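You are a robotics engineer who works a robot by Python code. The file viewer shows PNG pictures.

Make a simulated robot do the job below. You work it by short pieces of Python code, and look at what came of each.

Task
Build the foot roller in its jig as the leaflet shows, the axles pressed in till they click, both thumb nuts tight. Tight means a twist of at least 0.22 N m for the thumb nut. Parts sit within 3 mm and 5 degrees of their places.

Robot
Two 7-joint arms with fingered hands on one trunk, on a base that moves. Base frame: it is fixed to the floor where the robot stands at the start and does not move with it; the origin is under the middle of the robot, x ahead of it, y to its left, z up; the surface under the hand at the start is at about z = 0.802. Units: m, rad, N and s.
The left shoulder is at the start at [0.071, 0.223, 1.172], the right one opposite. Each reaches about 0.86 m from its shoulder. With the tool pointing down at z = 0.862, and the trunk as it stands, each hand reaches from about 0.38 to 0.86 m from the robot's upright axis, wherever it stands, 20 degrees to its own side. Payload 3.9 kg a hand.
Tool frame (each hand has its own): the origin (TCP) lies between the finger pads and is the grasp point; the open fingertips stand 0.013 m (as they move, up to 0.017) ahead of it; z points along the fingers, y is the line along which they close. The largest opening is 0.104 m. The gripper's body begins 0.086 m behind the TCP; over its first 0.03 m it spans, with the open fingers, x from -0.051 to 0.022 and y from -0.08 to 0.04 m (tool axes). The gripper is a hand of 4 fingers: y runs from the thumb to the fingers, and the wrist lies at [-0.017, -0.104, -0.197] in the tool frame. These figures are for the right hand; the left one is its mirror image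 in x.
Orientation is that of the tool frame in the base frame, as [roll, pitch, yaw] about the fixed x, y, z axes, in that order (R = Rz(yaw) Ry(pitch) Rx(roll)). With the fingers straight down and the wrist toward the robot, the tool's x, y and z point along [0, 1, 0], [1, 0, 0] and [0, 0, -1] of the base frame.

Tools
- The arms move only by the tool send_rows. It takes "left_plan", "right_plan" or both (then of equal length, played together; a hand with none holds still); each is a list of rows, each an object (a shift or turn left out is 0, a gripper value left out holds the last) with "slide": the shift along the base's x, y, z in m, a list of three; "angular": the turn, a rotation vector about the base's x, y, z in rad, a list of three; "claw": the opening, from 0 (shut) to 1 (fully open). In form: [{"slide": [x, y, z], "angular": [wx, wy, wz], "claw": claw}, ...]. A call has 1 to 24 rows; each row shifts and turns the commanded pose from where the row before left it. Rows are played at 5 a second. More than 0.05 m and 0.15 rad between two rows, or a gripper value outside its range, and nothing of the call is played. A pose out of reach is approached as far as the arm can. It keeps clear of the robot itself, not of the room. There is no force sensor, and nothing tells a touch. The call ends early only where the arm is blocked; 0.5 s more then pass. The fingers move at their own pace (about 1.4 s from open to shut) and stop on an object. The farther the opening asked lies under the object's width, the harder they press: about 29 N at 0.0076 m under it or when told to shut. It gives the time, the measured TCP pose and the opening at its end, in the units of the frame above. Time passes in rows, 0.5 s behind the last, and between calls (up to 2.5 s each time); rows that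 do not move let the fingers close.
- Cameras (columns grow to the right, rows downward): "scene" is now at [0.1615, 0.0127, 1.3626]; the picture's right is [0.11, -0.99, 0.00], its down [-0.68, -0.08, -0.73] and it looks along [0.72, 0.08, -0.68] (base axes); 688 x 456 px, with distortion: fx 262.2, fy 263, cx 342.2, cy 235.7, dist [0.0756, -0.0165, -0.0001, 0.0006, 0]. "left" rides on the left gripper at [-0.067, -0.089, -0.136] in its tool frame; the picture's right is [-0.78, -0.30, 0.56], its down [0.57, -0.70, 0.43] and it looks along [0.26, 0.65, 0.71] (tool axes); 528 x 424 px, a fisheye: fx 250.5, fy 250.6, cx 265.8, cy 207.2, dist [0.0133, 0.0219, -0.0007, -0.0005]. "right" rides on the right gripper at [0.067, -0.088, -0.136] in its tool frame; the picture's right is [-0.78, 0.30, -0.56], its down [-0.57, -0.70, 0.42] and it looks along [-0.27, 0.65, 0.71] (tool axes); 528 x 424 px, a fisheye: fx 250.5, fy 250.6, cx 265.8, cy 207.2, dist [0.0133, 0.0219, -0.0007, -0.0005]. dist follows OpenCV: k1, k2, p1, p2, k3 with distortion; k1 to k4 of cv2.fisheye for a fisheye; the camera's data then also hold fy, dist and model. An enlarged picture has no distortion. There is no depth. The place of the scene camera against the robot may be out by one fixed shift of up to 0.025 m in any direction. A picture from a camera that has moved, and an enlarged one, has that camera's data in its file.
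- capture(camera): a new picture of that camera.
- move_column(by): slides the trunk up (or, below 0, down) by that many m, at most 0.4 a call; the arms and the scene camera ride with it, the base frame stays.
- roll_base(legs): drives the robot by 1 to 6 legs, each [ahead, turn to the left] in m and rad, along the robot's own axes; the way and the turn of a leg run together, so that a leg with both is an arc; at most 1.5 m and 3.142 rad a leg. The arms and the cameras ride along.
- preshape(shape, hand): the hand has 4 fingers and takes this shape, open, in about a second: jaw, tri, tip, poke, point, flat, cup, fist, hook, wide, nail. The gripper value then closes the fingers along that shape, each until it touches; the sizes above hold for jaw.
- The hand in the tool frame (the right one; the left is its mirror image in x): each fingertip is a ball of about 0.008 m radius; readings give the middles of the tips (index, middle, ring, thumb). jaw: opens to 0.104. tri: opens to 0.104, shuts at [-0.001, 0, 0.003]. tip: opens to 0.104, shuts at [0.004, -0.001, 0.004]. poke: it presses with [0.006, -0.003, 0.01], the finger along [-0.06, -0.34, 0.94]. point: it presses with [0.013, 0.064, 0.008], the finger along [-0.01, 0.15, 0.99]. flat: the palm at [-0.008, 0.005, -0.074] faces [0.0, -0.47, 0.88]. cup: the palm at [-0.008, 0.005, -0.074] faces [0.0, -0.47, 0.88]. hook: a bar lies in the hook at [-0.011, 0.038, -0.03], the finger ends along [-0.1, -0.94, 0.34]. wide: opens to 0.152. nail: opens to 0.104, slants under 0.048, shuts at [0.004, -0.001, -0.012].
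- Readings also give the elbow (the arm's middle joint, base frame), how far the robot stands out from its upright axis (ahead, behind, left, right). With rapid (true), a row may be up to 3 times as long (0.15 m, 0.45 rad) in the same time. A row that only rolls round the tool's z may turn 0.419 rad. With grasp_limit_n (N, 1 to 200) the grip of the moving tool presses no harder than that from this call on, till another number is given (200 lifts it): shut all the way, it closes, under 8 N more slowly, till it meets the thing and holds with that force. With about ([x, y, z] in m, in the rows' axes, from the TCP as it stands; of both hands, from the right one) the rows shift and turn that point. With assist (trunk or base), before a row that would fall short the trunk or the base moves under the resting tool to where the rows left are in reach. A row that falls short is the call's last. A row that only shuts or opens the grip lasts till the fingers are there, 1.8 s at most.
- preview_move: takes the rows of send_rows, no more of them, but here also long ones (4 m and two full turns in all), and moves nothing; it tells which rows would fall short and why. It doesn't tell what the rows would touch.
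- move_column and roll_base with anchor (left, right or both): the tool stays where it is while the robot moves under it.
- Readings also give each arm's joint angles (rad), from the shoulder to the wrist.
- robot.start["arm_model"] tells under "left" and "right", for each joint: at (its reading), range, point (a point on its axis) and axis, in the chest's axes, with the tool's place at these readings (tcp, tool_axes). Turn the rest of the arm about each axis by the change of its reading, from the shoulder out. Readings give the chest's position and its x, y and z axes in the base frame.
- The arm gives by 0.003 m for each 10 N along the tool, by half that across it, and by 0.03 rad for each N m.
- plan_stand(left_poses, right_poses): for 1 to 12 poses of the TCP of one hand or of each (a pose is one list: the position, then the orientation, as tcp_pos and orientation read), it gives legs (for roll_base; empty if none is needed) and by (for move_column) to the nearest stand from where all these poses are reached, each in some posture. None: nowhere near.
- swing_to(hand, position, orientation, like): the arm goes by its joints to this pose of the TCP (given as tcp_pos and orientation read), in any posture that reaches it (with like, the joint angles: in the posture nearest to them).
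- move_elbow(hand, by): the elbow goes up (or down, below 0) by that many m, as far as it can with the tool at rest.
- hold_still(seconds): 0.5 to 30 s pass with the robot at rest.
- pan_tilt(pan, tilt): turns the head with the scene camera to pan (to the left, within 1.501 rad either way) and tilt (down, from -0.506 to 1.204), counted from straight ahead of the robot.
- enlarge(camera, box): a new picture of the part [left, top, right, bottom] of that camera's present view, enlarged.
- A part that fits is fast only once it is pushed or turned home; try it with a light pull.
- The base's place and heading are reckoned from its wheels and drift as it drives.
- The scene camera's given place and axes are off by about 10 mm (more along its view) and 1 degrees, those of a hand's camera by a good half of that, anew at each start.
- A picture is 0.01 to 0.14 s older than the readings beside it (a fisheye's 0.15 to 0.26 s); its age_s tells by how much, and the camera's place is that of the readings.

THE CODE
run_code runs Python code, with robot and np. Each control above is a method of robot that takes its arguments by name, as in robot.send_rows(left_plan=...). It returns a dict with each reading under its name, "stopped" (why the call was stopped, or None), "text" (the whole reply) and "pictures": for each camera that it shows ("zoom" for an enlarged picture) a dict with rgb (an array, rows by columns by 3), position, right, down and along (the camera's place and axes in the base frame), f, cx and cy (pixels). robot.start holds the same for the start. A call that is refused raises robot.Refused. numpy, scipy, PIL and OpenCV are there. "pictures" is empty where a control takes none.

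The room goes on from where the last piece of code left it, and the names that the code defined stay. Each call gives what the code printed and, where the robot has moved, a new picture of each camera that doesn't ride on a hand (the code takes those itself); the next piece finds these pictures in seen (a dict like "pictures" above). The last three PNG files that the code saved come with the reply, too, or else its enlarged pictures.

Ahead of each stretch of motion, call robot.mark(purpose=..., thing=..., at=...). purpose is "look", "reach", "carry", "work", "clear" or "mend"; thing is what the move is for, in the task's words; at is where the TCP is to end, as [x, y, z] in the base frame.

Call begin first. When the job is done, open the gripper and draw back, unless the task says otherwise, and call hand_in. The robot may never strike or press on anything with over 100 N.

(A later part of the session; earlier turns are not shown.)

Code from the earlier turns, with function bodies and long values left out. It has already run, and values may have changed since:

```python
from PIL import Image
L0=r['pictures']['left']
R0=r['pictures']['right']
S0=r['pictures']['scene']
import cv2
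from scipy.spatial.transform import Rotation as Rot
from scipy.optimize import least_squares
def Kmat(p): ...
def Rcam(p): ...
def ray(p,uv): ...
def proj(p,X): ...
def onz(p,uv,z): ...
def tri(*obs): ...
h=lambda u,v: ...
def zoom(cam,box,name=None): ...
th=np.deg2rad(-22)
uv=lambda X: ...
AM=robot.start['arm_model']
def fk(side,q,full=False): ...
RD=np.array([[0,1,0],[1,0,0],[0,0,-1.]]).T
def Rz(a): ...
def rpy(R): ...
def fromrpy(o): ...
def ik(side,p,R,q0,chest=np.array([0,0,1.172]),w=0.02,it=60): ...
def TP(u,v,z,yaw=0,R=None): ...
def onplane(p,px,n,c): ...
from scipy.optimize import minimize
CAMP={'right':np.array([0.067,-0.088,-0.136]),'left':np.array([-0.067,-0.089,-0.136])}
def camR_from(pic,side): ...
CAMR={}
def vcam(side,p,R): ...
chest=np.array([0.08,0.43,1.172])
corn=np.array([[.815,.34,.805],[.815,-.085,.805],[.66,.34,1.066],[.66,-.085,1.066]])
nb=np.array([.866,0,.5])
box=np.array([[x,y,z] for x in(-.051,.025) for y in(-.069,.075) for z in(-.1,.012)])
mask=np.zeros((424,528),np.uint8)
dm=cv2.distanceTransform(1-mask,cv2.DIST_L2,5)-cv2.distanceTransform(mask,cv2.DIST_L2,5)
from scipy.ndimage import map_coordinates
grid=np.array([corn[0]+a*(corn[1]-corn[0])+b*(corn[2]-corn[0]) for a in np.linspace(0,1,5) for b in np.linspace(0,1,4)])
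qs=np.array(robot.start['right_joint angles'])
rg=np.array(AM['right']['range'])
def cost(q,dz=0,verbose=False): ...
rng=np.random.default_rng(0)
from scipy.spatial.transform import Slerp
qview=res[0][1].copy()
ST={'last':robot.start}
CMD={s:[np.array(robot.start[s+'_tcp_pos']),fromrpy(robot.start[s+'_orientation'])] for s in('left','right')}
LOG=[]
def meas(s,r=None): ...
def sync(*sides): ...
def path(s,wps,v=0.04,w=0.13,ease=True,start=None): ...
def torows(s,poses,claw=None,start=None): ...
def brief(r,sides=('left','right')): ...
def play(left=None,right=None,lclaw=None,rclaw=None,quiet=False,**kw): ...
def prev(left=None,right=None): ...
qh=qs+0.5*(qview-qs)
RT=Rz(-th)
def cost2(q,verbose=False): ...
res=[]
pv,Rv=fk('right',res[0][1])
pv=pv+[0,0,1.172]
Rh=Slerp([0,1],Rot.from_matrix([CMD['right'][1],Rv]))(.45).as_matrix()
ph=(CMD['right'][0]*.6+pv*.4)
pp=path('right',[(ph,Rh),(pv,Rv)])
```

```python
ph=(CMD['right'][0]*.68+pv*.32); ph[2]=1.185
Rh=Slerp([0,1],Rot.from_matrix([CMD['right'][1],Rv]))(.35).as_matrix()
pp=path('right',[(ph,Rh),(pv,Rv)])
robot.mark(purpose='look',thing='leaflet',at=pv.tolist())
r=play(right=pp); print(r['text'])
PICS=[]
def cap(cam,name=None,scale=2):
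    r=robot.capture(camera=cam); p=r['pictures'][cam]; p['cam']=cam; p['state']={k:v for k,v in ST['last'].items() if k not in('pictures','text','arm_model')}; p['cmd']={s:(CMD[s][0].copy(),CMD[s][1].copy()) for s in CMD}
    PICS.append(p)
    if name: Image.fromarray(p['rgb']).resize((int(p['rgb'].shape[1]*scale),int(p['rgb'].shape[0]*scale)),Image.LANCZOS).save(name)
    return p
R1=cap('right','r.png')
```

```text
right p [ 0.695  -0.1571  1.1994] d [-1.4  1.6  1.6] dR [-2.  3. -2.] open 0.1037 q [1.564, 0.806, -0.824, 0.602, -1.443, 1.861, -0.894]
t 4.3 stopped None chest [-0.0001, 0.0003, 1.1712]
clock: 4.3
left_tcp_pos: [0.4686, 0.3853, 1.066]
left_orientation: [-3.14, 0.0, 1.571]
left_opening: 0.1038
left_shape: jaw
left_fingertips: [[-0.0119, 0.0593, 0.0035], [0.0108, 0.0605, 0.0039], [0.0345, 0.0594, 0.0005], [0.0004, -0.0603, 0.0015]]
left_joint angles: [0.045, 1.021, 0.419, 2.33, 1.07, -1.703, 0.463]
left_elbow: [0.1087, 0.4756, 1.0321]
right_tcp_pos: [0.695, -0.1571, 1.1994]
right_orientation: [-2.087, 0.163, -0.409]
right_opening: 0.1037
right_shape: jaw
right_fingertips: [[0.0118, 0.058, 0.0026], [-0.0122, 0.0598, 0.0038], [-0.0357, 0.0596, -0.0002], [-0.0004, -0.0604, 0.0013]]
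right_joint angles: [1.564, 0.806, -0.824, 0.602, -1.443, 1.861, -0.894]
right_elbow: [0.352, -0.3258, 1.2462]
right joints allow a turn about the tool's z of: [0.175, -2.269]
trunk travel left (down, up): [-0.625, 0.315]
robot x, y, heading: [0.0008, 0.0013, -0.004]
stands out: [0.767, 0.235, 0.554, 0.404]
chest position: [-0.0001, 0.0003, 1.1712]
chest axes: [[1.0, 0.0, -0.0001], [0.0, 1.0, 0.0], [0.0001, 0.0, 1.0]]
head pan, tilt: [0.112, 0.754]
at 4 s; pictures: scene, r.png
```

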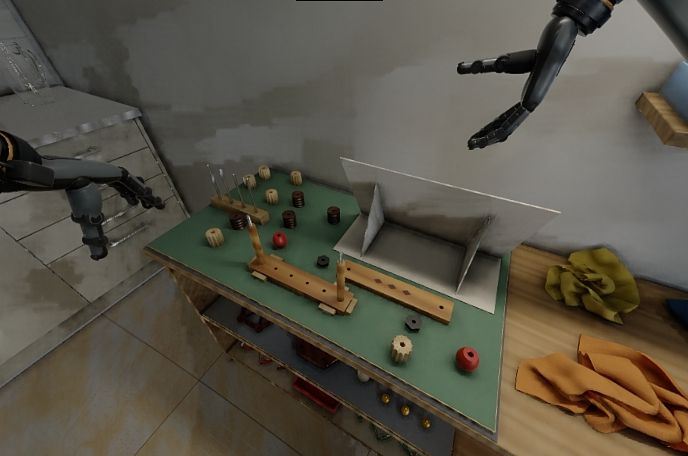

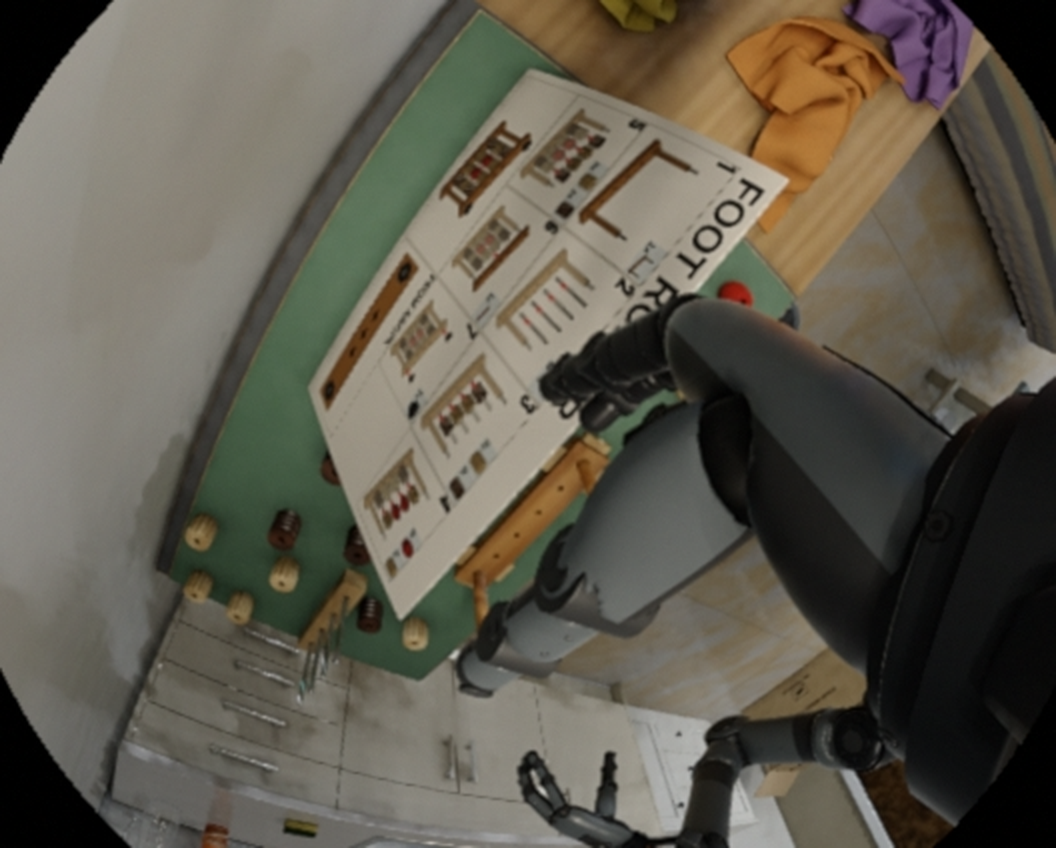

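```python
cs=[h(786,178),h(400,618),h(308,388),h(529,70)]  # TL, TR, BR, BL as read
c3=np.array([onz(R1,cs[0],1.066),onz(R1,cs[1],1.066),onz(R1,cs[2],.806),onz(R1,cs[3],.806)]); print([uv(c) for c in c3])
o=np.array(R1['position']); Rc=Rcam(R1)
nn=np.array([(Rc.T@ray(R1,c)[1]) for c in cs]); nn=nn[:,:2]/nn[:,2:]
W,Hh=2100,1485
Hm=cv2.getPerspectiveTransform(np.float32([[0,0],[W,0],[W,Hh],[0,Hh]]),np.float32(nn))
gx,gy=np.meshgrid(np.arange(W),np.arange(Hh)); g=np.stack([gx,gy,np.ones_like(gx)],-1).reshape(-1,3)@Hm.T; g=g/g[:,2:]
Xw=o+g@Rc.T*0.4
pf=proj(R1,Xw)
out=cv2.remap(R1['rgb'],pf[:,0].reshape(Hh,W).astype('f4'),pf[:,1].reshape(Hh,W).astype('f4'),cv2.INTER_CUBIC).astype(float)
acc=out*1e-3; wt=np.full((Hh,W),1e-3); ZL=[]
for a in np.linspace(.12,.88,4):
    for b in (.25,.52,.82):
        c=pf.reshape(Hh,W,2)[int(b*Hh),int(a*W)]
        z=zoom('right',[c[0]-50,max(0,c[1]-40),c[0]+50,c[1]+40]); ZL.append(z)
        pz=proj(z,Xw).reshape(Hh,W,2).astype('f4'); hh,ww=z['rgb'].shape[:2]
        wgt=np.clip(np.minimum(np.minimum(pz[...,0],ww-1-pz[...,0]),np.minimum(pz[...,1],hh-1-pz[...,1])),0,None)**2
        acc+=cv2.remap(z['rgb'],pz[...,0],pz[...,1],cv2.INTER_CUBIC)*wgt[...,None]; wt+=wgt
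leaf=np.clip(acc/wt[...,None]*1.35,0,255).astype(np.uint8)
Image.fromarray(leaf).resize((1400,990),Image.LANCZOS).save('leaf.png'); print({k:v for k,v in z.items() if k!='rgb'},z['rgb'].shape)
```

```text
[array([ 0.64  , -0.0817,  1.066 ]), array([0.641 , 0.3442, 1.066 ]), array([0.7901, 0.3422, 0.806 ]), array([ 0.7889, -0.08  ,  0.806 ])]
{'position': array([ 0.7477, -0.2638,  1.3311]), 'right': array([-0.9503, -0.2753,  0.1449]), 'down': array([-0.1736,  0.8559,  0.4872]), 'along': array([-0.2582,  0.4379, -0.8611]), 'f': 1100.0, 'cx': 736.2, 'cy': 340.7, 'age_s': 0.228} (528, 528, 3)
at 4 s; pictures: leaf.png
```

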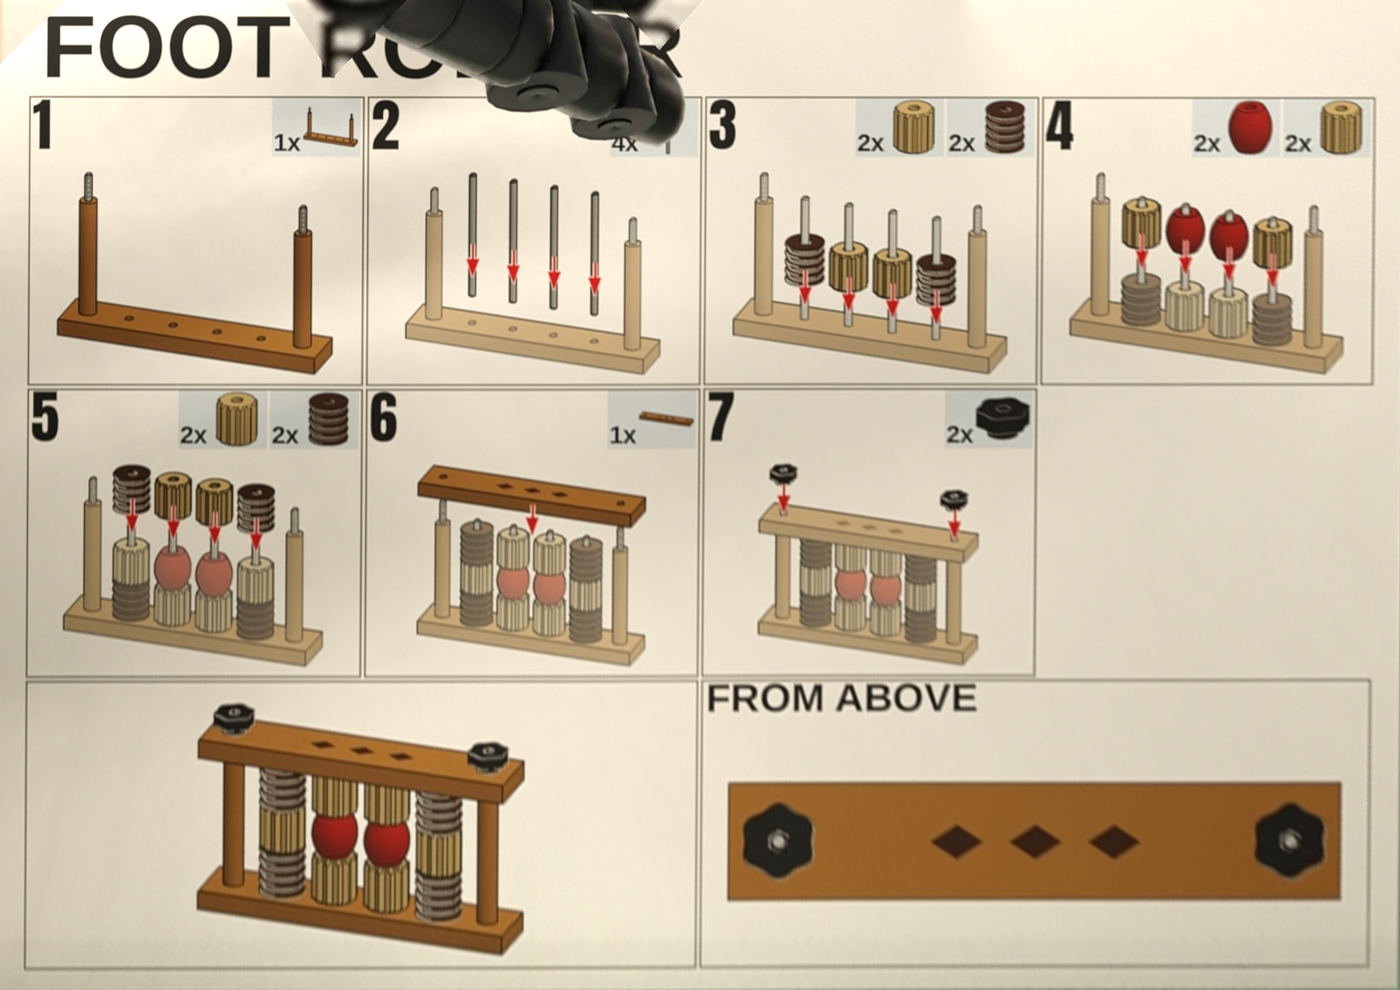

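```python
def zcap(cam,c,half,name=None):
    z=zoom(cam,[c[0]-half,c[1]-half,c[0]+half,c[1]+half],name); z['cam']=cam
    z['state']={k:v for k,v in ST['last'].items() if k not in('pictures','text','arm_model')}; z['cmd']={s:(CMD[s][0].copy(),CMD[s][1].copy()) for s in CMD}; PICS.append(z); return z
def tile(ims,name,cols=2,size=None):
    ims=[(i['rgb'] if isinstance(i,dict) else i) for i in ims]
    H_=max(i.shape[0] for i in ims); W_=max(i.shape[1] for i in ims); rows=-(-len(ims)//cols)
    o=np.zeros((rows*H_,cols*W_,3),np.uint8)
    for k,i in enumerate(ims): o[k//cols*H_:k//cols*H_+i.shape[0],k%cols*W_:k%cols*W_+i.shape[1]]=i
    Image.fromarray(o).save(name)
def gam(i,g=.7): 
    i=i['rgb'] if isinstance(i,dict) else i
    return (255*(i/255.)**g).astype(np.uint8)
a=zcap('scene',(323,261),38); b=zcap('scene',(413,330),38); c=zcap('scene',(238,200),38); d=zcap('scene',(265,245),38)
tile([gam(x) for x in(a,b,c,d)],'z1.png')
a=zcap('left',(426,140),36); b=zcap('left',(260,145),45); c=zcap('left',(385,170),45); d=zcap('left',(480,115),47)
tile([gam(x) for x in(a,b,c,d)],'z2.png')
Image.fromarray(np.hstack([leaf[585:1010,1060:1560],leaf[585:1010,560:1050]])).resize((1485,638),Image.LANCZOS).save('z3.png')
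```

```text
at 4 s; pictures: z1.png, z2.png, z3.png
```

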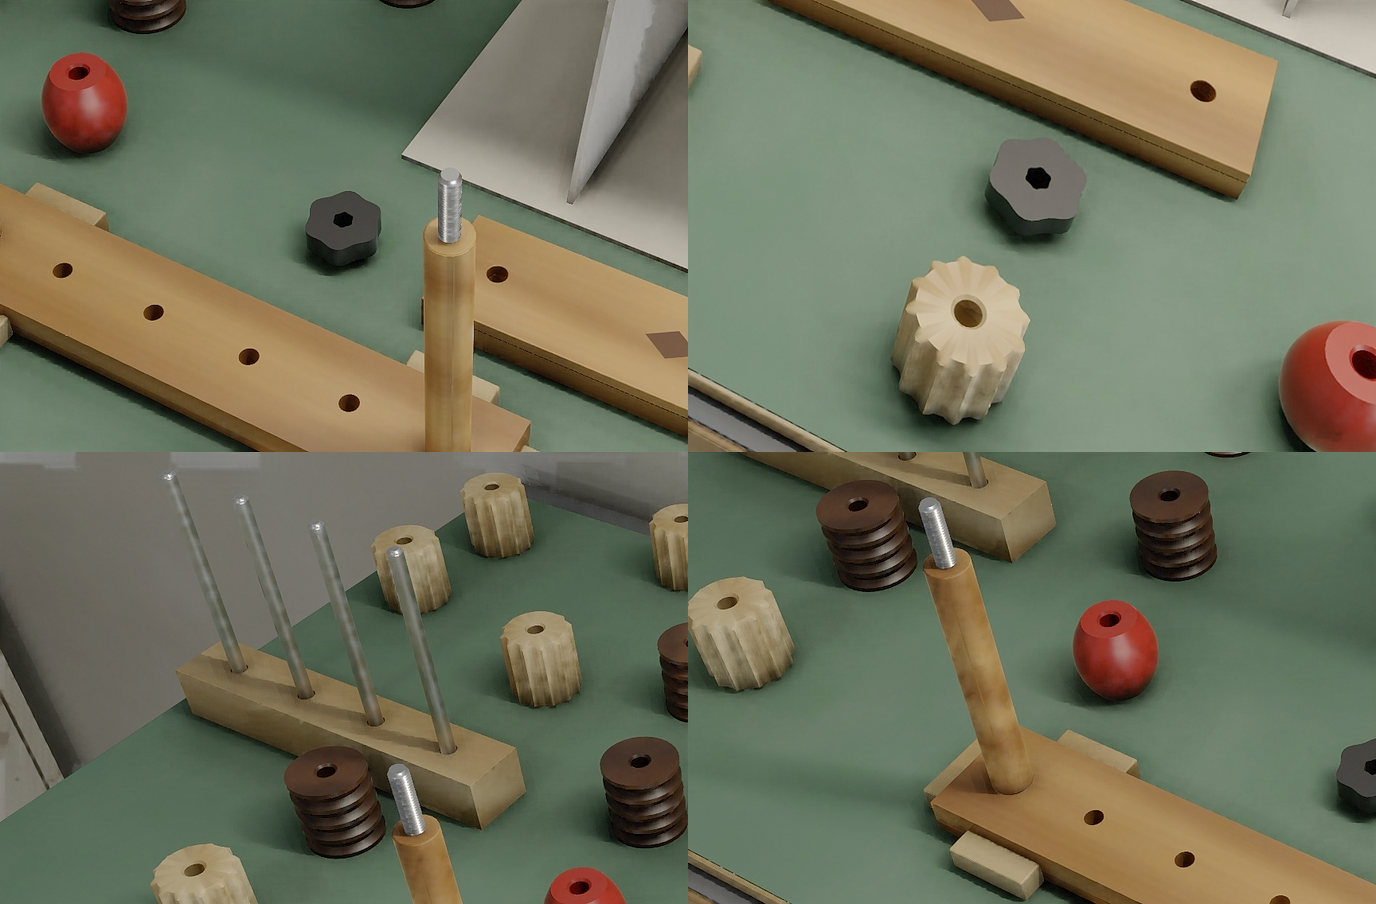

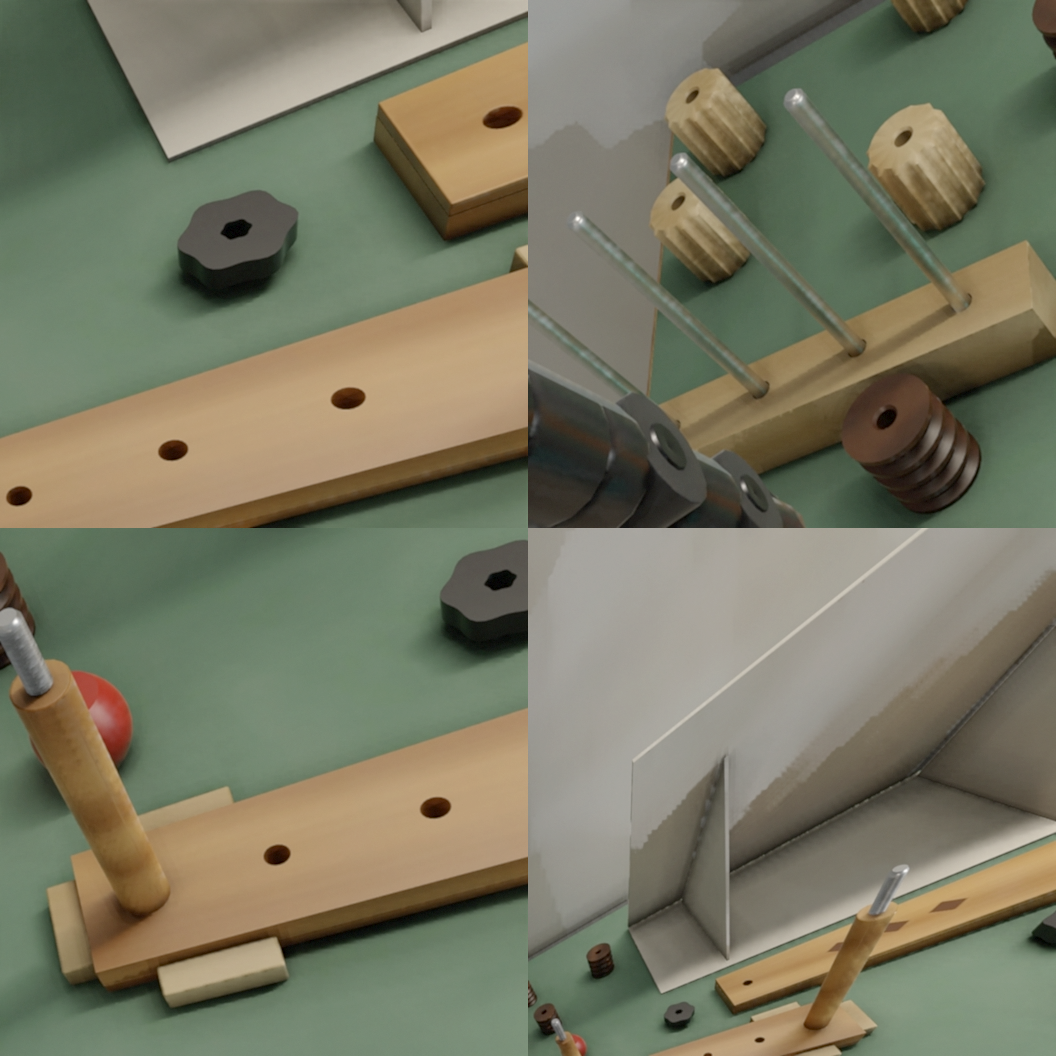

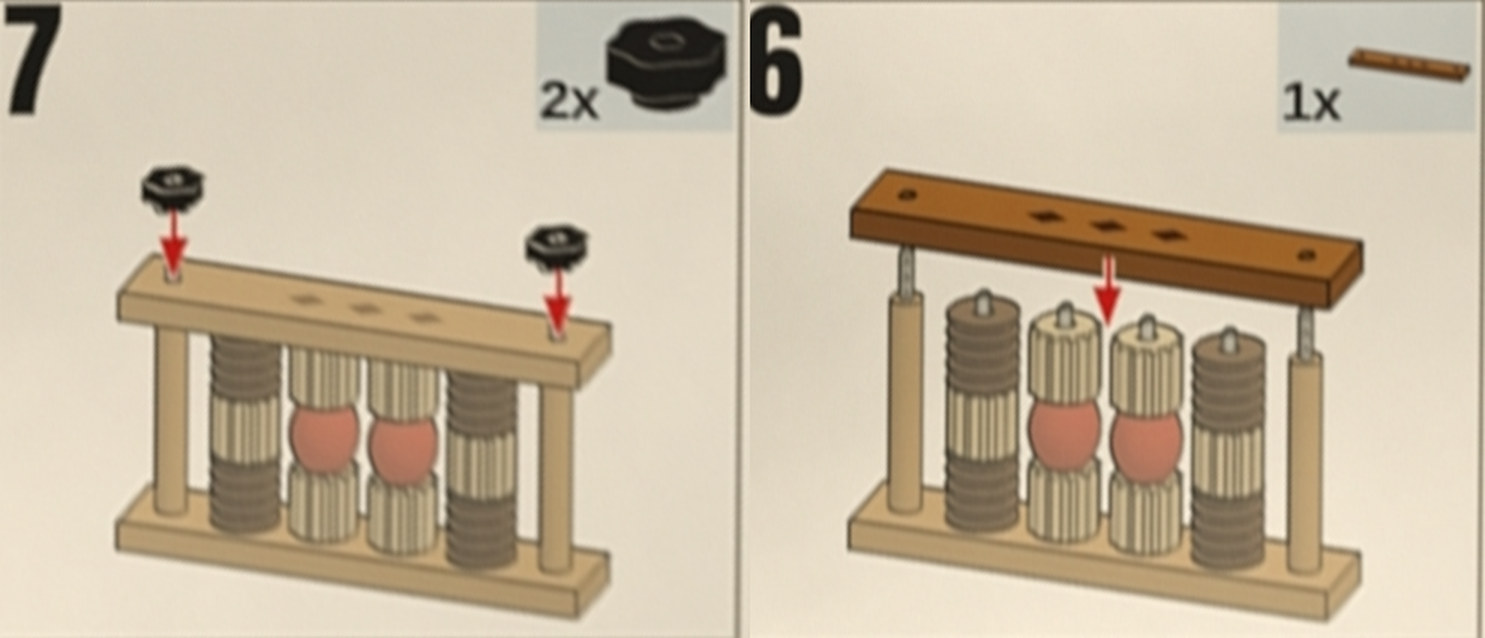

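```python
r=robot.capture(camera='right'); print([k for k in r])
p,R=meas('right'); print(R.T@(R1['position']-p), Rot.from_matrix((R.T@Rcam(R1))@CAMR['right'].T).as_rotvec())
print(CMD['right'][1].T@(R1['position']-CMD['right'][0]))
pf_,Rf_=fk('right',ST['last']['right_joint angles']); print(pf_+ST['last']['chest position'],p)
L1=cap('left'); S1=cap('scene')
p,R=meas('left'); print(R.T@(L1['position']-p), Rot.from_matrix((R.T@Rcam(L1))@CAMR['left'].T).as_rotvec(),L1['position'],L0['position'])
print(S1['position'],S0['position'],S1['along'],S0['along'])
ZA={}
ZA['r_jig']=zcap('right',(262,258),48); ZA['r_far']=zcap('right',(122,282),45); ZA['r_ax']=zcap('right',(180,305),45)
tile([ZA['r_jig'],ZA['r_far'],ZA['r_ax']],'z1.png',cols=3)
```

```text
['stopped', 'text', 'taken', 'pictures']
[ 0.0682 -0.0879 -0.1383] [-0.0006  0.0013  0.0009]
[ 0.0662 -0.0897 -0.138 ]
[ 0.6948 -0.1587  1.1993] [ 0.695  -0.1571  1.1994]
[-0.0686 -0.0906 -0.1359] [ 0.0002  0.0001 -0.    ] [0.3782 0.3167 1.202 ] [0.3781 0.3167 1.2021]
[0.1614 0.0126 1.3615] [0.1615 0.0127 1.3626] [ 0.7248  0.0817 -0.6841] [ 0.7247  0.0817 -0.6842]
at 4 s; pictures: z1.png
```

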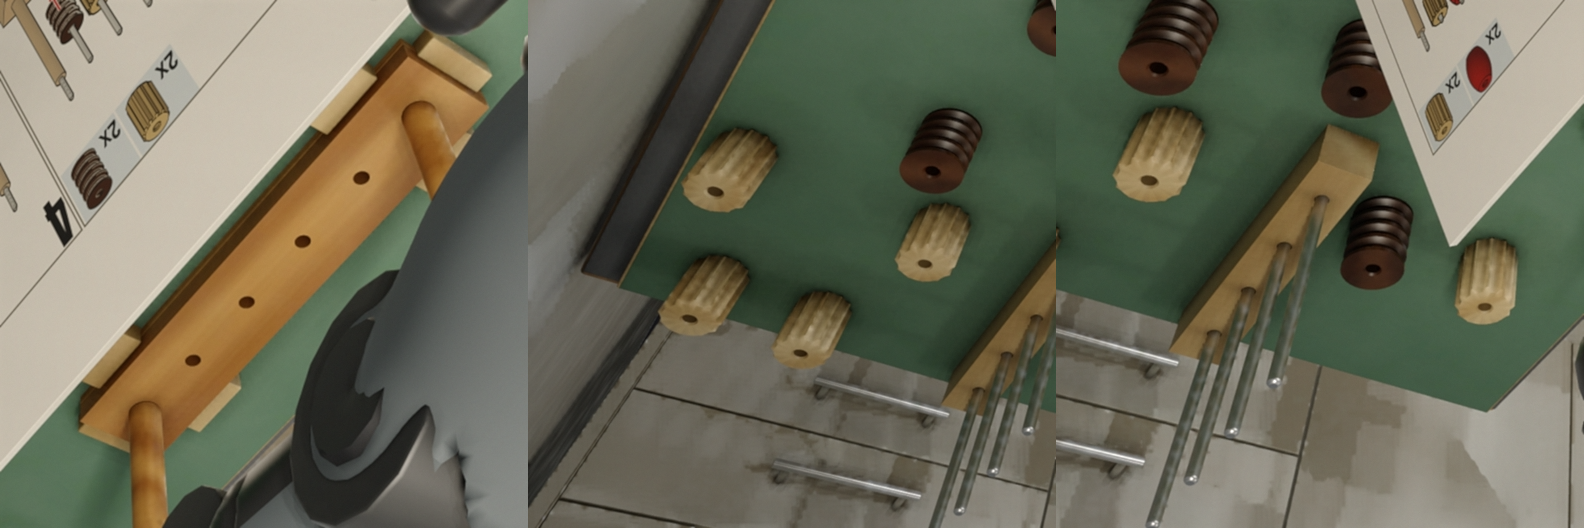

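```python
ql=np.array(robot.start['left_joint angles']); qr=np.array(robot.start['right_joint angles'])
def marg(side,q):
    rg=np.array(AM[side]['range']); return np.min(np.minimum(q-rg[:,0],rg[:,1]-q))
def ikm(side,p,R,q0,chest):
    rg=np.array(AM[side]['range']); mid=rg.mean(1); hw=(rg[:,1]-rg[:,0])/2
    def f(q):
        pt,Rt=fk(side,q)
        return np.r_[(pt+chest-p)*30,Rot.from_matrix(Rt@R.T).as_rotvec()*6,0.01*(q-q0),0.12*((q-mid)/hw)**6]
    s=least_squares(f,np.clip(q0,rg[:,0]+.02,rg[:,1]-.02),bounds=(rg[:,0]+.01,rg[:,1]-.01),max_nfev=60)
    return s.x,np.linalg.norm(s.fun[:3])/30
Lt={'w4':(.868,.642,.832,0),'w3':(.838,.771,.832,10),'d4':(.737,.404,.832,-30),'w1':(.488,.655,.832,0),'ax':(.627,.63,.935,0),'h4_0':(.468,.29,.99,0),'h4':(.468,.29,.99,-35),'h4lo':(.468,.29,.93,-35),'h1_0':(.468,.435,.99,0),'h1':(.468,.435,.99,-35),'r1':(.561,.484,.83,-60),'d1':(.571,.652,.83,-60)}
Rt_={'w6':(.425,.073,.832,0),'r2':(.468,-.045,.83,0),'rail':(.565,.105,.812,0),'railp':(.468,.36,1.0,0),'h3':(.468,.335,.99,20),'n1':(.56,.33,.815,45)}
for (u0,v0,dz) in [(.08,.43,0),(.08,.43,-.1),(.07,.47,-.1),(.08,.43,-.16)]:
    ch=np.array([u0,v0,1.172+dz]); print(u0,v0,dz)
    for side,T,q0 in(('left',Lt,ql),('right',Rt_,qr)):
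        o=[]
        for k,(u,v,z,y) in T.items():
            q,e=ikm(side,np.array([u,v,z]),Rz(np.deg2rad(y))@RD,q0,ch); el=fk(side,q,True)[2][3]+ch
            o.append(f"{k}:{e*1000:.0f}mm m{marg(side,q):.2f} ez{el[2]:.2f}")
        print('  ',' | '.join(o))
```

```text
0.08 0.43 0
   w4:0mm m0.76 ez1.04 | w3:0mm m0.93 ez1.02 | d4:0mm m0.84 ez1.02 | w1:0mm m0.10 ez0.89 | ax:0mm m0.28 ez1.04 | h4_0:0mm m0.31 ez1.31 | h4:0mm m0.23 ez1.15 | h4lo:0mm m0.29 ez1.09 | h1_0:11mm m0.01 ez1.07 | h1:0mm m0.01 ez0.90 | r1:0mm m0.39 ez0.95 | d1:0mm m0.43 ez1.00
   w6:0mm m0.15 ez1.28 | r2:0mm m0.30 ez1.33 | rail:0mm m0.53 ez1.21 | railp:0mm m0.09 ez1.36 | h3:0mm m0.05 ez1.15 | n1:0mm m0.46 ez1.26
0.08 0.43 -0.1
   w4:0mm m0.83 ez0.97 | w3:0mm m0.81 ez0.96 | d4:0mm m0.88 ez0.99 | w1:3mm m0.01 ez0.81 | ax:0mm m0.22 ez1.03 | h4_0:0mm m0.33 ez1.28 | h4:0mm m0.24 ez1.15 | h4lo:0mm m0.22 ez1.09 | h1_0:9mm m0.01 ez1.08 | h1:9mm m0.01 ez0.94 | r1:0mm m0.26 ez0.90 | d1:0mm m0.32 ez0.95
   w6:0mm m0.07 ez1.24 | r2:1mm m0.01 ez1.30 | rail:0mm m0.42 ez1.16 | railp:0mm m0.17 ez1.24 | h3:0mm m0.13 ez1.12 | n1:0mm m0.11 ez1.16
0.07 0.47 -0.1
   w4:0mm m0.82 ez0.98 | w3:0mm m0.80 ez0.96 | d4:0mm m0.87 ez1.00 | w1:0mm m0.02 ez0.79 | ax:0mm m0.26 ez1.06 | h4_0:0mm m0.49 ez1.28 | h4:0mm m0.38 ez1.18 | h4lo:0mm m0.36 ez1.12 | h1_0:0mm m0.05 ez1.23 | h1:0mm m0.02 ez1.04 | r1:0mm m0.33 ez0.91 | d1:0mm m0.32 ez0.94
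   w6:2mm m0.01 ez1.20 | r2:14mm m0.01 ez1.19 | rail:0mm m0.40 ez1.16 | railp:0mm m0.14 ez1.18 | h3:0mm m0.15 ez1.11 | n1:4mm m0.01 ez1.17
0.08 0.43 -0.16
   w4:0mm m0.76 ez0.94 | w3:0mm m0.75 ez0.94 | d4:0mm m0.74 ez0.94 | w1:8mm m0.01 ez0.76 | ax:0mm m0.24 ez1.03 | h4_0:0mm m0.40 ez1.25 | h4:0mm m0.29 ez1.15 | h4lo:0mm m0.24 ez1.09 | h1_0:1mm m0.01 ez1.15 | h1:1mm m0.01 ez0.98 | r1:0mm m0.22 ez0.88 | d1:0mm m0.30 ez0.94
   w6:0mm m0.07 ez0.95 | r2:14mm m0.01 ez1.11 | rail:0mm m0.41 ez1.12 | railp:0mm m0.26 ez1.20 | h3:0mm m0.23 ez1.11 | n1:0mm m0.02 ez1.07
at 4 s; pictures: none, as the robot has not moved
```

```python
for (u0,v0,dz) in [(.04,.43,0),(.04,.46,-.05),(.02,.46,-.05),(.02,.43,-.1),(.0,.46,-.1),(.03,.5,0)]:
    ch=np.array([u0,v0,1.172+dz]); print(u0,v0,dz)
    for side,T,q0 in(('left',Lt,ql),('right',Rt_,qr)):
        o=[]
        for k,(u,v,z,y) in T.items():
            q,e=ikm(side,np.array([u,v,z]),Rz(np.deg2rad(y))@RD,q0,ch); el=fk(side,q,True)[2][3]+ch
            o.append(f"{k}:{e*1000:.0f}mm m{marg(side,q):.2f} ez{el[2]:.2f}")
        print('  ',' | '.join(o))
```

```text
0.04 0.43 0
   w4:6mm m0.33 ez1.11 | w3:0mm m0.52 ez1.07 | d4:0mm m0.74 ez1.03 | w1:0mm m0.20 ez0.89 | ax:0mm m0.42 ez1.07 | h4_0:0mm m0.40 ez1.30 | h4:0mm m0.33 ez1.15 | h4lo:0mm m0.38 ez1.09 | h1_0:0mm m0.03 ez1.16 | h1:0mm m0.06 ez0.97 | r1:0mm m0.53 ez0.97 | d1:0mm m0.57 ez1.00
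   w6:0mm m0.24 ez1.28 | r2:4mm m0.01 ez1.27 | rail:0mm m0.67 ez1.21 | railp:0mm m0.21 ez1.32 | h3:0mm m0.17 ez1.21 | n1:0mm m0.12 ez1.24
0.04 0.46 -0.05
   w4:0mm m0.38 ez1.08 | w3:0mm m0.73 ez1.02 | d4:0mm m0.76 ez1.02 | w1:0mm m0.14 ez0.83 | ax:0mm m0.38 ez1.07 | h4_0:0mm m0.50 ez1.29 | h4:0mm m0.41 ez1.17 | h4lo:0mm m0.42 ez1.11 | h1_0:0mm m0.07 ez1.22 | h1:0mm m0.08 ez1.03 | r1:0mm m0.48 ez0.95 | d1:0mm m0.48 ez0.97
   w6:0mm m0.29 ez1.30 | r2:9mm m0.01 ez1.23 | rail:0mm m0.55 ez1.19 | railp:0mm m0.18 ez1.25 | h3:0mm m0.19 ez1.16 | n1:3mm m0.01 ez1.20
0.02 0.46 -0.05
   w4:11mm m0.33 ez1.09 | w3:0mm m0.48 ez1.06 | d4:0mm m0.72 ez1.03 | w1:0mm m0.20 ez0.83 | ax:0mm m0.46 ez1.08 | h4_0:0mm m0.55 ez1.28 | h4:0mm m0.46 ez1.16 | h4lo:0mm m0.48 ez1.10 | h1_0:0mm m0.13 ez1.22 | h1:0mm m0.13 ez1.05 | r1:0mm m0.55 ez0.95 | d1:0mm m0.56 ez0.98
   w6:0mm m0.32 ez1.29 | r2:9mm m0.01 ez1.22 | rail:0mm m0.51 ez1.19 | railp:0mm m0.25 ez1.25 | h3:0mm m0.25 ez1.19 | n1:5mm m0.01 ez1.20
0.02 0.43 -0.1
   w4:7mm m0.33 ez1.06 | w3:0mm m0.51 ez1.03 | d4:0mm m0.83 ez0.99 | w1:0mm m0.13 ez0.79 | ax:0mm m0.44 ez1.06 | h4_0:0mm m0.47 ez1.26 | h4:0mm m0.39 ez1.15 | h4lo:0mm m0.38 ez1.09 | h1_0:0mm m0.09 ez1.19 | h1:0mm m0.10 ez1.04 | r1:0mm m0.47 ez0.94 | d1:0mm m0.54 ez0.96
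   w6:0mm m0.23 ez1.23 | r2:7mm m0.01 ez1.17 | rail:0mm m0.54 ez1.15 | railp:0mm m0.34 ez1.23 | h3:0mm m0.31 ez1.16 | n1:3mm m0.01 ez1.14
0.0 0.46 -0.1
   w4:18mm m0.33 ez1.06 | w3:4mm m0.33 ez1.06 | d4:0mm m0.72 ez1.02 | w1:0mm m0.14 ez0.82 | ax:0mm m0.53 ez1.07 | h4_0:0mm m0.62 ez1.25 | h4:0mm m0.54 ez1.15 | h4lo:0mm m0.52 ez1.09 | h1_0:0mm m0.20 ez1.22 | h1:0mm m0.20 ez1.07 | r1:0mm m0.58 ez0.94 | d1:0mm m0.59 ez0.96
   w6:0mm m0.20 ez1.20 | r2:10mm m0.01 ez1.17 | rail:0mm m0.37 ez1.15 | railp:0mm m0.36 ez1.22 | h3:0mm m0.36 ez1.16 | n1:8mm m0.01 ez1.15
0.03 0.5 0
   w4:14mm m0.33 ez1.11 | w3:0mm m0.51 ez1.08 | d4:0mm m0.59 ez1.07 | w1:0mm m0.27 ez0.88 | ax:0mm m0.47 ez1.09 | h4_0:0mm m0.61 ez1.29 | h4:0mm m0.57 ez1.17 | h4lo:0mm m0.62 ez1.11 | h1_0:0mm m0.20 ez1.27 | h1:0mm m0.19 ez1.07 | r1:0mm m0.65 ez0.97 | d1:0mm m0.57 ez0.99
   w6:0mm m0.41 ez1.31 | r2:12mm m0.01 ez1.26 | rail:0mm m0.42 ez1.23 | railp:0mm m0.15 ez1.21 | h3:0mm m0.20 ez1.22 | n1:6mm m0.01 ez1.25
at 4 s; pictures: none, as the robot has not moved
```

```python
for y in (0,15,30):
    q,e=ikm('right',np.array([.35,-.37,1.07]),Rz(np.deg2rad(y))@RD,np.array(ST['last']['right_joint angles']),np.array([0,0,1.172])); print(y,q,e,marg('right',q),fk('right',q,True)[2][3])
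    c=vcam('right',np.array([.35,-.37,1.07]),Rz(np.deg2rad(y))@RD); print(proj(c,[[.418,-.015,.82],[.418,-.16,.82],[.418,-.015,.98],[.418,-.16,.98]]).round().tolist())
Rp_=Rz(np.deg2rad(20))@RD
Rh=Slerp([0,1],Rot.from_matrix([CMD['right'][1],Rp_]))(.55).as_matrix()
pp=path('right',[(np.array([.49,-.27,1.18]),Rh),(np.array([.35,-.37,1.07]),Rp_)]); print(len(pp)); prev(right=pp)
for p_,R_ in pp:
    B=(box@R_.T+p_)@RT.T; print(B[:,0].max().round(3),B[:,2].min().round(3),end=' | ')
```

```text
0 [ 1.7375  2.5556 -1.6294  2.3487 -1.3936  1.0732 -2.992 ] 0.00995749398802994 0.010000000000000231 [-0.0673 -0.4564  0.0676]
[[33.0, 142.0], [91.0, 190.0], [21.0, 63.0], [93.0, 121.0]]
15 [ 2.1594  2.5523 -1.9057  2.37   -1.5622  1.2897 -2.992 ] 0.023770740880279754 0.010000000000000231 [-0.041  -0.4739  0.0092]
[[80.0, 123.0], [121.0, 178.0], [86.0, 48.0], [137.0, 110.0]]
30 [ 2.1872  2.4401 -1.9296  2.3758 -1.5635  1.306  -2.992 ] 0.04512759678129594 0.010000000000000231 [-0.0154 -0.4857  0.0261]
[[126.0, 116.0], [152.0, 174.0], [145.0, 49.0], [179.0, 111.0]]
21
right hand would fall short: row 19, 20, 21 (row 19: joint 7 at its end (1 is at the shoulder); short by 0.019 m and 0.105 rad; another posture of the arm reaches the last pose; with assist the robot looks for a place from which the rows are in reach)
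right fingertips at the last pose, as now bent (base frame): [[0.4, -0.339, 1.069], [0.409, -0.36, 1.068], [0.417, -0.382, 1.072], [0.292, -0.391, 1.071]]
0.739 1.123 | 0.725 1.124 | 0.725 1.124 | 0.724 1.122 | 0.721 1.119 | 0.717 1.117 | 0.712 1.116 | 0.705 1.116 | 0.697 1.116 | 0.686 1.117 | 0.674 1.119 | 0.661 1.116 | 0.649 1.108 | 0.634 1.101 | 0.626 1.094 | 0.617 1.087 | 0.606 1.081 | 0.593 1.074 | 0.578 1.068 | 0.562 1.061 | 0.553 1.058 |
at 4 s; pictures: scene
```

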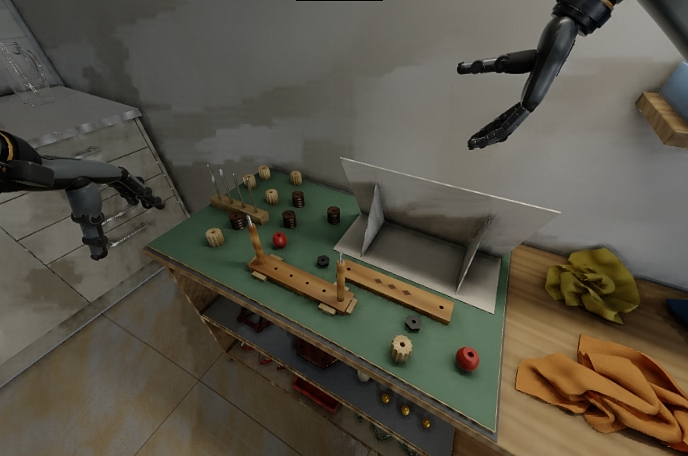

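```python
ch=np.array([.05,.45,1.172])
def sweep(side,p,q0,y0,ch=ch):
    out={}
    q,e=ikm(side,p,Rz(np.deg2rad(y0))@RD,q0,ch); qc=q
    for sg in(1,-1):
        q=qc
        for k in range(0,16):
            y=y0+sg*15*k; q,e=ikm(side,p,Rz(np.deg2rad(y))@RD,q,ch)
            if e>.001: break
            out[y]=q
    return dict(sorted(out.items()))
qrf=qr.copy(); qrf[4]+=np.pi; qrf[5]*=-1; qrf[6]+=np.pi
for nm,side,p,q0,y0 in[('R stud, now','right',[.468,.242,.975],qr,0),('R stud, flipped','right',[.468,.242,.975],qrf,0),('L stud, now','right',[.468,.48,.975],qr,30),('L stud flipped','right',[.468,.48,.975],qrf,30),('L stud left','left',[.468,.48,.975],ql,-30)]:
    o=sweep(side,np.array(p),q0,y0); print(nm,list(o)[:1],list(o)[-1:])
    for y in list(o)[::2]: print('    ',y,o[y].round(2),round(marg(side,o[y]),2),(fk(side,o[y],True)[2][3]+ch).round(2))
```

```text
R stud, now [-225] [30]
     -225 [ 1.45  1.46 -1.65  1.78 -0.77  1.43  1.19] 0.58 [ 0.28 -0.02  1.25]
     -195 [ 1.68  1.3  -1.88  1.71 -0.81  1.61  0.79] 0.4 [0.32 0.02 1.27]
     -165 [ 1.86  1.16 -2.03  1.71 -0.92  1.7   0.4 ] 0.31 [0.34 0.06 1.3 ]
     -135 [ 1.98  1.08 -2.1   1.8  -1.1   1.71  0.04] 0.3 [0.35 0.08 1.33]
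     -105 [ 2.05  1.09 -2.08  1.96 -1.34  1.67 -0.28] 0.34 [0.34 0.08 1.34]
     -75 [ 2.05  1.2  -2.01  2.16 -1.63  1.61 -0.62] 0.36 [0.32 0.06 1.34]
     -45 [ 1.97  1.42 -1.9   2.35 -1.9   1.49 -1.05] 0.16 [0.28 0.01 1.32]
     -15 [ 0.54  1.54 -0.39  2.44 -2.09  1.46 -1.83] 0.07 [ 0.21 -0.05  1.18]
     15 [ 0.06  1.84 -0.05  2.35 -1.76  0.85 -2.46] 0.16 [ 0.15 -0.05  1.25]
R stud, flipped [-60] [0]
     -60 [ 0.12 -0.38 -0.33  2.22 -1.11 -2.    0.73] 0.01 [0.18 0.34 0.91]
     -30 [ 0.06 -0.26 -0.35  2.41 -0.76 -1.94  0.35] 0.07 [0.16 0.31 0.9 ]
     0 [ 0.09 -0.35 -0.17  2.5  -0.43 -1.94 -0.17] 0.01 [0.17 0.33 0.91]
L stud, now [-195] [60]
     -195 [ 1.72  0.67 -1.75  1.45 -0.64  1.44  1.13] 0.56 [0.42 0.17 1.25]
     -165 [ 1.91  0.49 -1.94  1.35 -0.59  1.61  0.65] 0.39 [0.42 0.23 1.29]
     -135 [ 2.06  0.36 -2.05  1.34 -0.67  1.68  0.2 ] 0.33 [0.4  0.28 1.32]
     -105 [ 2.18  0.31 -2.05  1.44 -0.86  1.64 -0.17] 0.37 [0.38 0.3  1.34]
     -75 [ 2.22  0.36 -1.97  1.61 -1.13  1.55 -0.47] 0.46 [0.37 0.29 1.36]
     -45 [ 2.19  0.49 -1.86  1.82 -1.46  1.45 -0.74] 0.56 [0.38 0.26 1.37]
     -15 [ 2.08  0.68 -1.75  2.03 -1.77  1.34 -1.08] 0.49 [0.38 0.2  1.35]
     15 [ 1.92  0.9  -1.65  2.16 -1.96  1.11 -1.58] 0.35 [0.38 0.13 1.32]
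     45 [ 1.87  1.06 -1.72  2.14 -1.8   0.71 -2.27] 0.37 [0.36 0.08 1.31]
L stud flipped [-105] [255]
     -105 [ 2.56  0.09 -2.15  1.65  2.73 -1.39  2.99] 0.01 [0.3  0.39 1.39]
     -75 [ 2.6   0.19 -2.07  1.91  2.38 -1.23  2.81] 0.2 [0.29 0.36 1.42]
     -45 [ 2.41  0.44 -1.95  2.19  1.79 -1.26  2.73] 0.28 [0.34 0.28 1.41]
     -15 [ 1.89  0.74 -1.72  2.39  1.15 -1.51  2.35] 0.12 [0.4  0.17 1.3 ]
     15 [ 1.03  0.74 -1.16  2.44  0.62 -1.7   1.45] 0.08 [0.38 0.1  1.09]
     45 [ 0.6   0.52 -0.79  2.4   0.6  -1.65  0.59] 0.11 [0.31 0.12 0.97]
     75 [ 0.69  0.66 -0.7   2.33  1.1  -1.44  0.11] 0.18 [0.33 0.09 1.01]
     105 [ 1.03  0.86 -0.89  2.16  1.68 -1.22 -0.44] 0.36 [0.37 0.07 1.11]
     135 [ 1.24  0.78 -1.02  1.93  2.03 -1.38 -1.01] 0.59 [0.4  0.1  1.15]
     165 [ 1.49  0.67 -1.24  1.72  2.25 -1.56 -1.53] 0.44 [0.42 0.15 1.2 ]
     195 [ 1.75  0.53 -1.49  1.6   2.38 -1.69 -2.04] 0.32 [0.42 0.21 1.26]
     225 [ 1.94  0.42 -1.65  1.61  2.36 -1.74 -2.5 ] 0.26 [0.41 0.26 1.3 ]
     255 [ 1.98  0.4  -1.65  1.76  2.14 -1.78 -2.85] 0.15 [0.41 0.27 1.31]
L stud left [-255] [30]
     -255 [ 1.96  0.6  -1.68  1.95  2.09 -1.76 -2.86] 0.14 [0.4  0.69 1.32]
     -225 [ 1.93  0.61 -1.69  1.8   2.32 -1.72 -2.53] 0.29 [0.41 0.69 1.31]
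     -195 [ 1.76  0.72 -1.54  1.76  2.39 -1.67 -2.1 ] 0.34 [0.41 0.74 1.27]
     -165 [ 1.47  0.85 -1.26  1.84  2.29 -1.57 -1.6 ] 0.43 [0.4  0.79 1.21]
     -135 [ 1.18  0.96 -0.98  2.01  2.09 -1.42 -1.1 ] 0.5 [0.37 0.84 1.16]
     -105 [ 0.9   1.01 -0.75  2.22  1.77 -1.28 -0.56] 0.29 [0.33 0.87 1.11]
     -75 [ 0.52  0.73 -0.51  2.4   1.18 -1.5  -0.03] 0.11 [0.29 0.84 1.  ]
     -45 [ 0.36  0.4  -0.56  2.48  0.55 -1.78  0.31] 0.04 [0.25 0.76 0.93]
     -15 [ 0.12 -0.19 -0.69  2.34 -0.36 -1.93  0.22] 0.08 [0.18 0.6  0.9 ]
     15 [ 0.11 -0.3  -0.78  2.18 -0.77 -1.97  0.59] 0.04 [0.17 0.57 0.91]
at 4 s; pictures: none, as the robot has not moved
```

```python
qnow=np.array(ST['last']['right_joint angles'])
qw6,e=ikm('right',np.array([.425,.073,.90]),Rz(np.deg2rad(-35))@RD,qr,ch); print(qw6,e)
tg=np.array([[.468,v,z] for v in(.24,.36,.48) for z in(.82,.9,1.0)])
def cost3(q,verbose=False):
    p,R,pts,ax=fk('right',q,True); p=p+ch; pts=pts+ch
    c=vcam('right',p,R); px=proj(c,tg); B=box@R.T+p
    pen=np.sum(np.maximum(0,25-px[:,1])**2+np.maximum(0,px[:,1]-400)**2+np.maximum(0,np.hypot(px[:,0]-266,px[:,1]-207)-215)**2)*1e-3
    pen+=np.sum(np.maximum(0,12-map_coordinates(dm,[px[:,1],px[:,0]],order=1,mode='nearest'))**2)*1e-3
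    rad=np.hypot(*(B[:,:2]-ch[:2]).T)
    pen+=1e3*(np.sum(np.maximum(0,rad-.57)**2)+np.sum(np.maximum(0,1.0-B[:,2])**2)+np.sum(np.maximum(0,B[:,1]-.17)**2)+max(0,c['position'][1]-.17)**2)
    D=np.linalg.norm(c['position']-[.468,.36,.85])
    if verbose: print('tcp',p,'cam',c['position'],'D',D,'pen',pen,'\n',R,'\n',px.round().tolist(),'elbow',pts[3],'wrist',pts[5])
    return D+pen+0.1*np.sum((q-qw6)**2)+0.05*Rot.from_matrix(R@(Rz(np.deg2rad(-35))@RD).T).magnitude()**2
res=[]
for i in range(5):
    s=minimize(cost3,np.clip(qw6+rng.normal(0,.3,7)*(i>0),rg[:,0]+.3,rg[:,1]-.3),bounds=list(zip(rg[:,0]+.25,rg[:,1]-.25)),method='SLSQP',options=dict(maxiter=200)); res.append((s.fun,s.x))
res.sort(key=lambda t:t[0])
for f_,q in res[:2]: print(f_,q); cost3(q,verbose=True)
pk,Rk=fk('right',res[0][1]); pk=pk+[0,0,1.172]
Rh=Slerp([0,1],Rot.from_matrix([CMD['right'][1],Rk]))(.55).as_matrix()
pp=path('right',[(np.array([.51,-.25,1.18]),Rh),(pk,Rk)]); print(len(pp)); prev(right=pp)
for p_,R_ in pp:
    B=(box@R_.T+p_)@RT.T; print(B[:,0].max().round(3),B[:,2].min().round(3),end=' | ')
```

```text
[ 0.1983  2.2559 -0.5897  2.4104 -2.1611  0.7792 -1.3956] 0.00012889780088890326
1.146237314391482 [-0.2774  1.2195  0.4904  1.8305 -1.0544  1.7571 -1.1869]
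tcp [0.4362 0.1443 1.0779] cam [0.4994 0.0145 1.1774] D 0.47700989754282036 pen 0.007566797617585517 
 [[ 0.9837 -0.1412  0.1114]
 [-0.1314 -0.1413  0.9812]
 [-0.1228 -0.9798 -0.1576]] 
 [[239.0, 147.0], [228.0, 175.0], [210.0, 228.0], [213.0, 192.0], [202.0, 222.0], [184.0, 270.0], [196.0, 225.0], [185.0, 253.0], [170.0, 295.0]] elbow [ 0.0946 -0.0495  1.0855] wrist [ 0.4125 -0.0317  1.2132]
1.6179140529693665 [ 0.0079  2.3156 -0.7258  1.86   -2.6123 -1.6914  0.1248]
tcp [0.3563 0.1224 1.1195] cam [ 0.4047 -0.0391  1.1674] D 0.51384845104419 pen 0.01039000760845985 
 [[ 0.7612  0.5529 -0.3391]
 [ 0.006   0.5168  0.8561]
 [ 0.6485 -0.6537  0.39  ]] 
 [[391.0, 118.0], [358.0, 121.0], [301.0, 127.0], [349.0, 134.0], [317.0, 139.0], [269.0, 147.0], [319.0, 146.0], [291.0, 151.0], [250.0, 159.0]] elbow [0.1414 0.0009 1.3537] wrist [ 0.3525 -0.1     1.1001]
11
every row is in reach
right fingertips at the last pose, as now bent (base frame): [[0.389, -0.313, 1.02], [0.367, -0.309, 1.021], [0.343, -0.31, 1.025], [0.394, -0.297, 1.138]]
0.734 1.121 | 0.71 1.117 | 0.686 1.113 | 0.663 1.109 | 0.639 1.106 | 0.615 1.102 | 0.596 1.079 | 0.577 1.056 | 0.557 1.034 | 0.538 1.011 | 0.528 1.0 |
at 4 s; pictures: scene
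```

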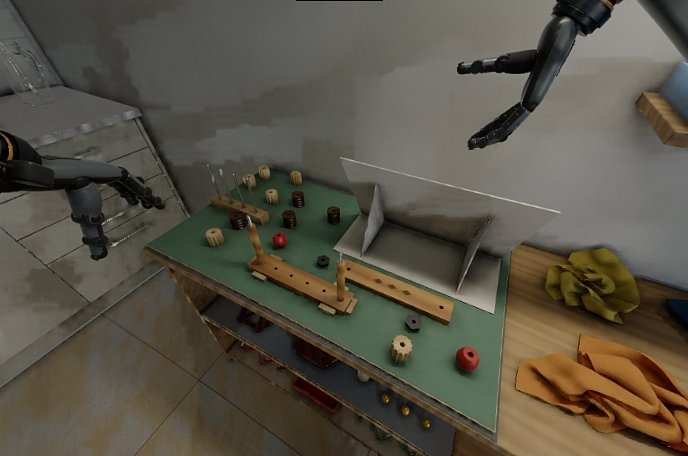

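```python
def cost4(q,verbose=False):
    p,R=fk('right',q); c=p+ch+R@CAMP['right']
    off=(.468-c[0])/(.29-c[1])
    if verbose: print('slope',off)
    return cost3(q,verbose)+50*max(0,.42-off)**2
res2=[]
for i in range(6):
    s=minimize(cost4,np.clip(res[0][1]+rng.normal(0,.3,7)*(i>0),rg[:,0]+.3,rg[:,1]-.3),bounds=list(zip(rg[:,0]+.2,rg[:,1]-.2)),method='SLSQP',options=dict(maxiter=200)); res2.append((s.fun,s.x))
res2.sort(key=lambda t:t[0])
for f_,q in res2[:2]: print(f_,q); cost4(q,verbose=True)
pk,Rk=fk('right',res2[0][1]); pk=pk+[0,0,1.172]
Rh=Slerp([0,1],Rot.from_matrix([CMD['right'][1],Rk]))(.5).as_matrix()
pp=path('right',[(np.array([.50,-.23,1.18]),Rh),(pk,Rk)]); print(len(pp)); prev(right=pp)
```

```text
1.1118065991198407 [-0.3782  1.3944  0.6386  1.9739 -1.1753  1.8071 -2.4657]
slope 0.41955605286518655
tcp [0.3616 0.1438 1.0773] cam [0.4022 0.1331 1.2475] D 0.4624731027593535 pen 0.007571476282190589 
 [[ 0.3533  0.7238 -0.5927]
 [ 0.8619 -0.0056  0.507 ]
 [ 0.3636 -0.69   -0.6258]] 
 [[251.0, 152.0], [241.0, 141.0], [219.0, 119.0], [192.0, 139.0], [172.0, 127.0], [135.0, 105.0], [143.0, 129.0], [119.0, 118.0], [79.0, 99.0]] elbow [ 0.0914 -0.0607  1.1396] wrist [0.3967 0.0302 1.2663]
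1.111806728139715 [-0.3782  1.3945  0.6385  1.9738 -1.1753  1.8071 -2.4659]
slope 0.4195007414340574
tcp [0.3616 0.1438 1.0773] cam [0.4022 0.133  1.2475] D 0.46246699876089037 pen 0.007549561388216982 
 [[ 0.3532  0.7238 -0.5928]
 [ 0.862  -0.0054  0.5069]
 [ 0.3637 -0.69   -0.6258]] 
 [[251.0, 152.0], [241.0, 141.0], [219.0, 119.0], [192.0, 139.0], [172.0, 127.0], [135.0, 105.0], [143.0, 129.0], [119.0, 118.0], [79.0, 99.0]] elbow [ 0.0914 -0.0607  1.1396] wrist [0.3967 0.0302 1.2663]
14
every row is in reach
right fingertips at the last pose, as now bent (base frame): [[0.356, -0.295, 1.041], [0.348, -0.314, 1.031], [0.342, -0.337, 1.025], [0.267, -0.306, 1.12]]
at 4 s; pictures: scene
```

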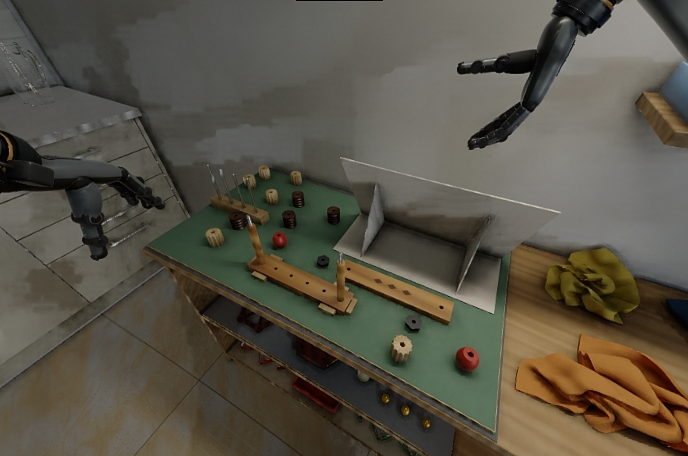

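```python
ok=all(not(((box@R_.T+p_)@RT.T)[:,0].max()>.61 and (box@R_.T+p_)[:,2].min()<1.095) for p_,R_ in pp); print(ok)
assert ok
robot.mark(purpose='clear',thing='leaflet',at=pk.tolist())
r=play(right=pp)
R2=cap('right','r.png'); print(r['stands out'])
ZA['r2_jig']=zcap('right',proj(R2,[.571,.159,.82]),48,'z1.png')
```

```text
False
Traceback (most recent call last):
  File "code21", line 3, in <module>
    assert ok
           ^^
AssertionError
at 4 s; pictures: none, as the robot has not moved
```

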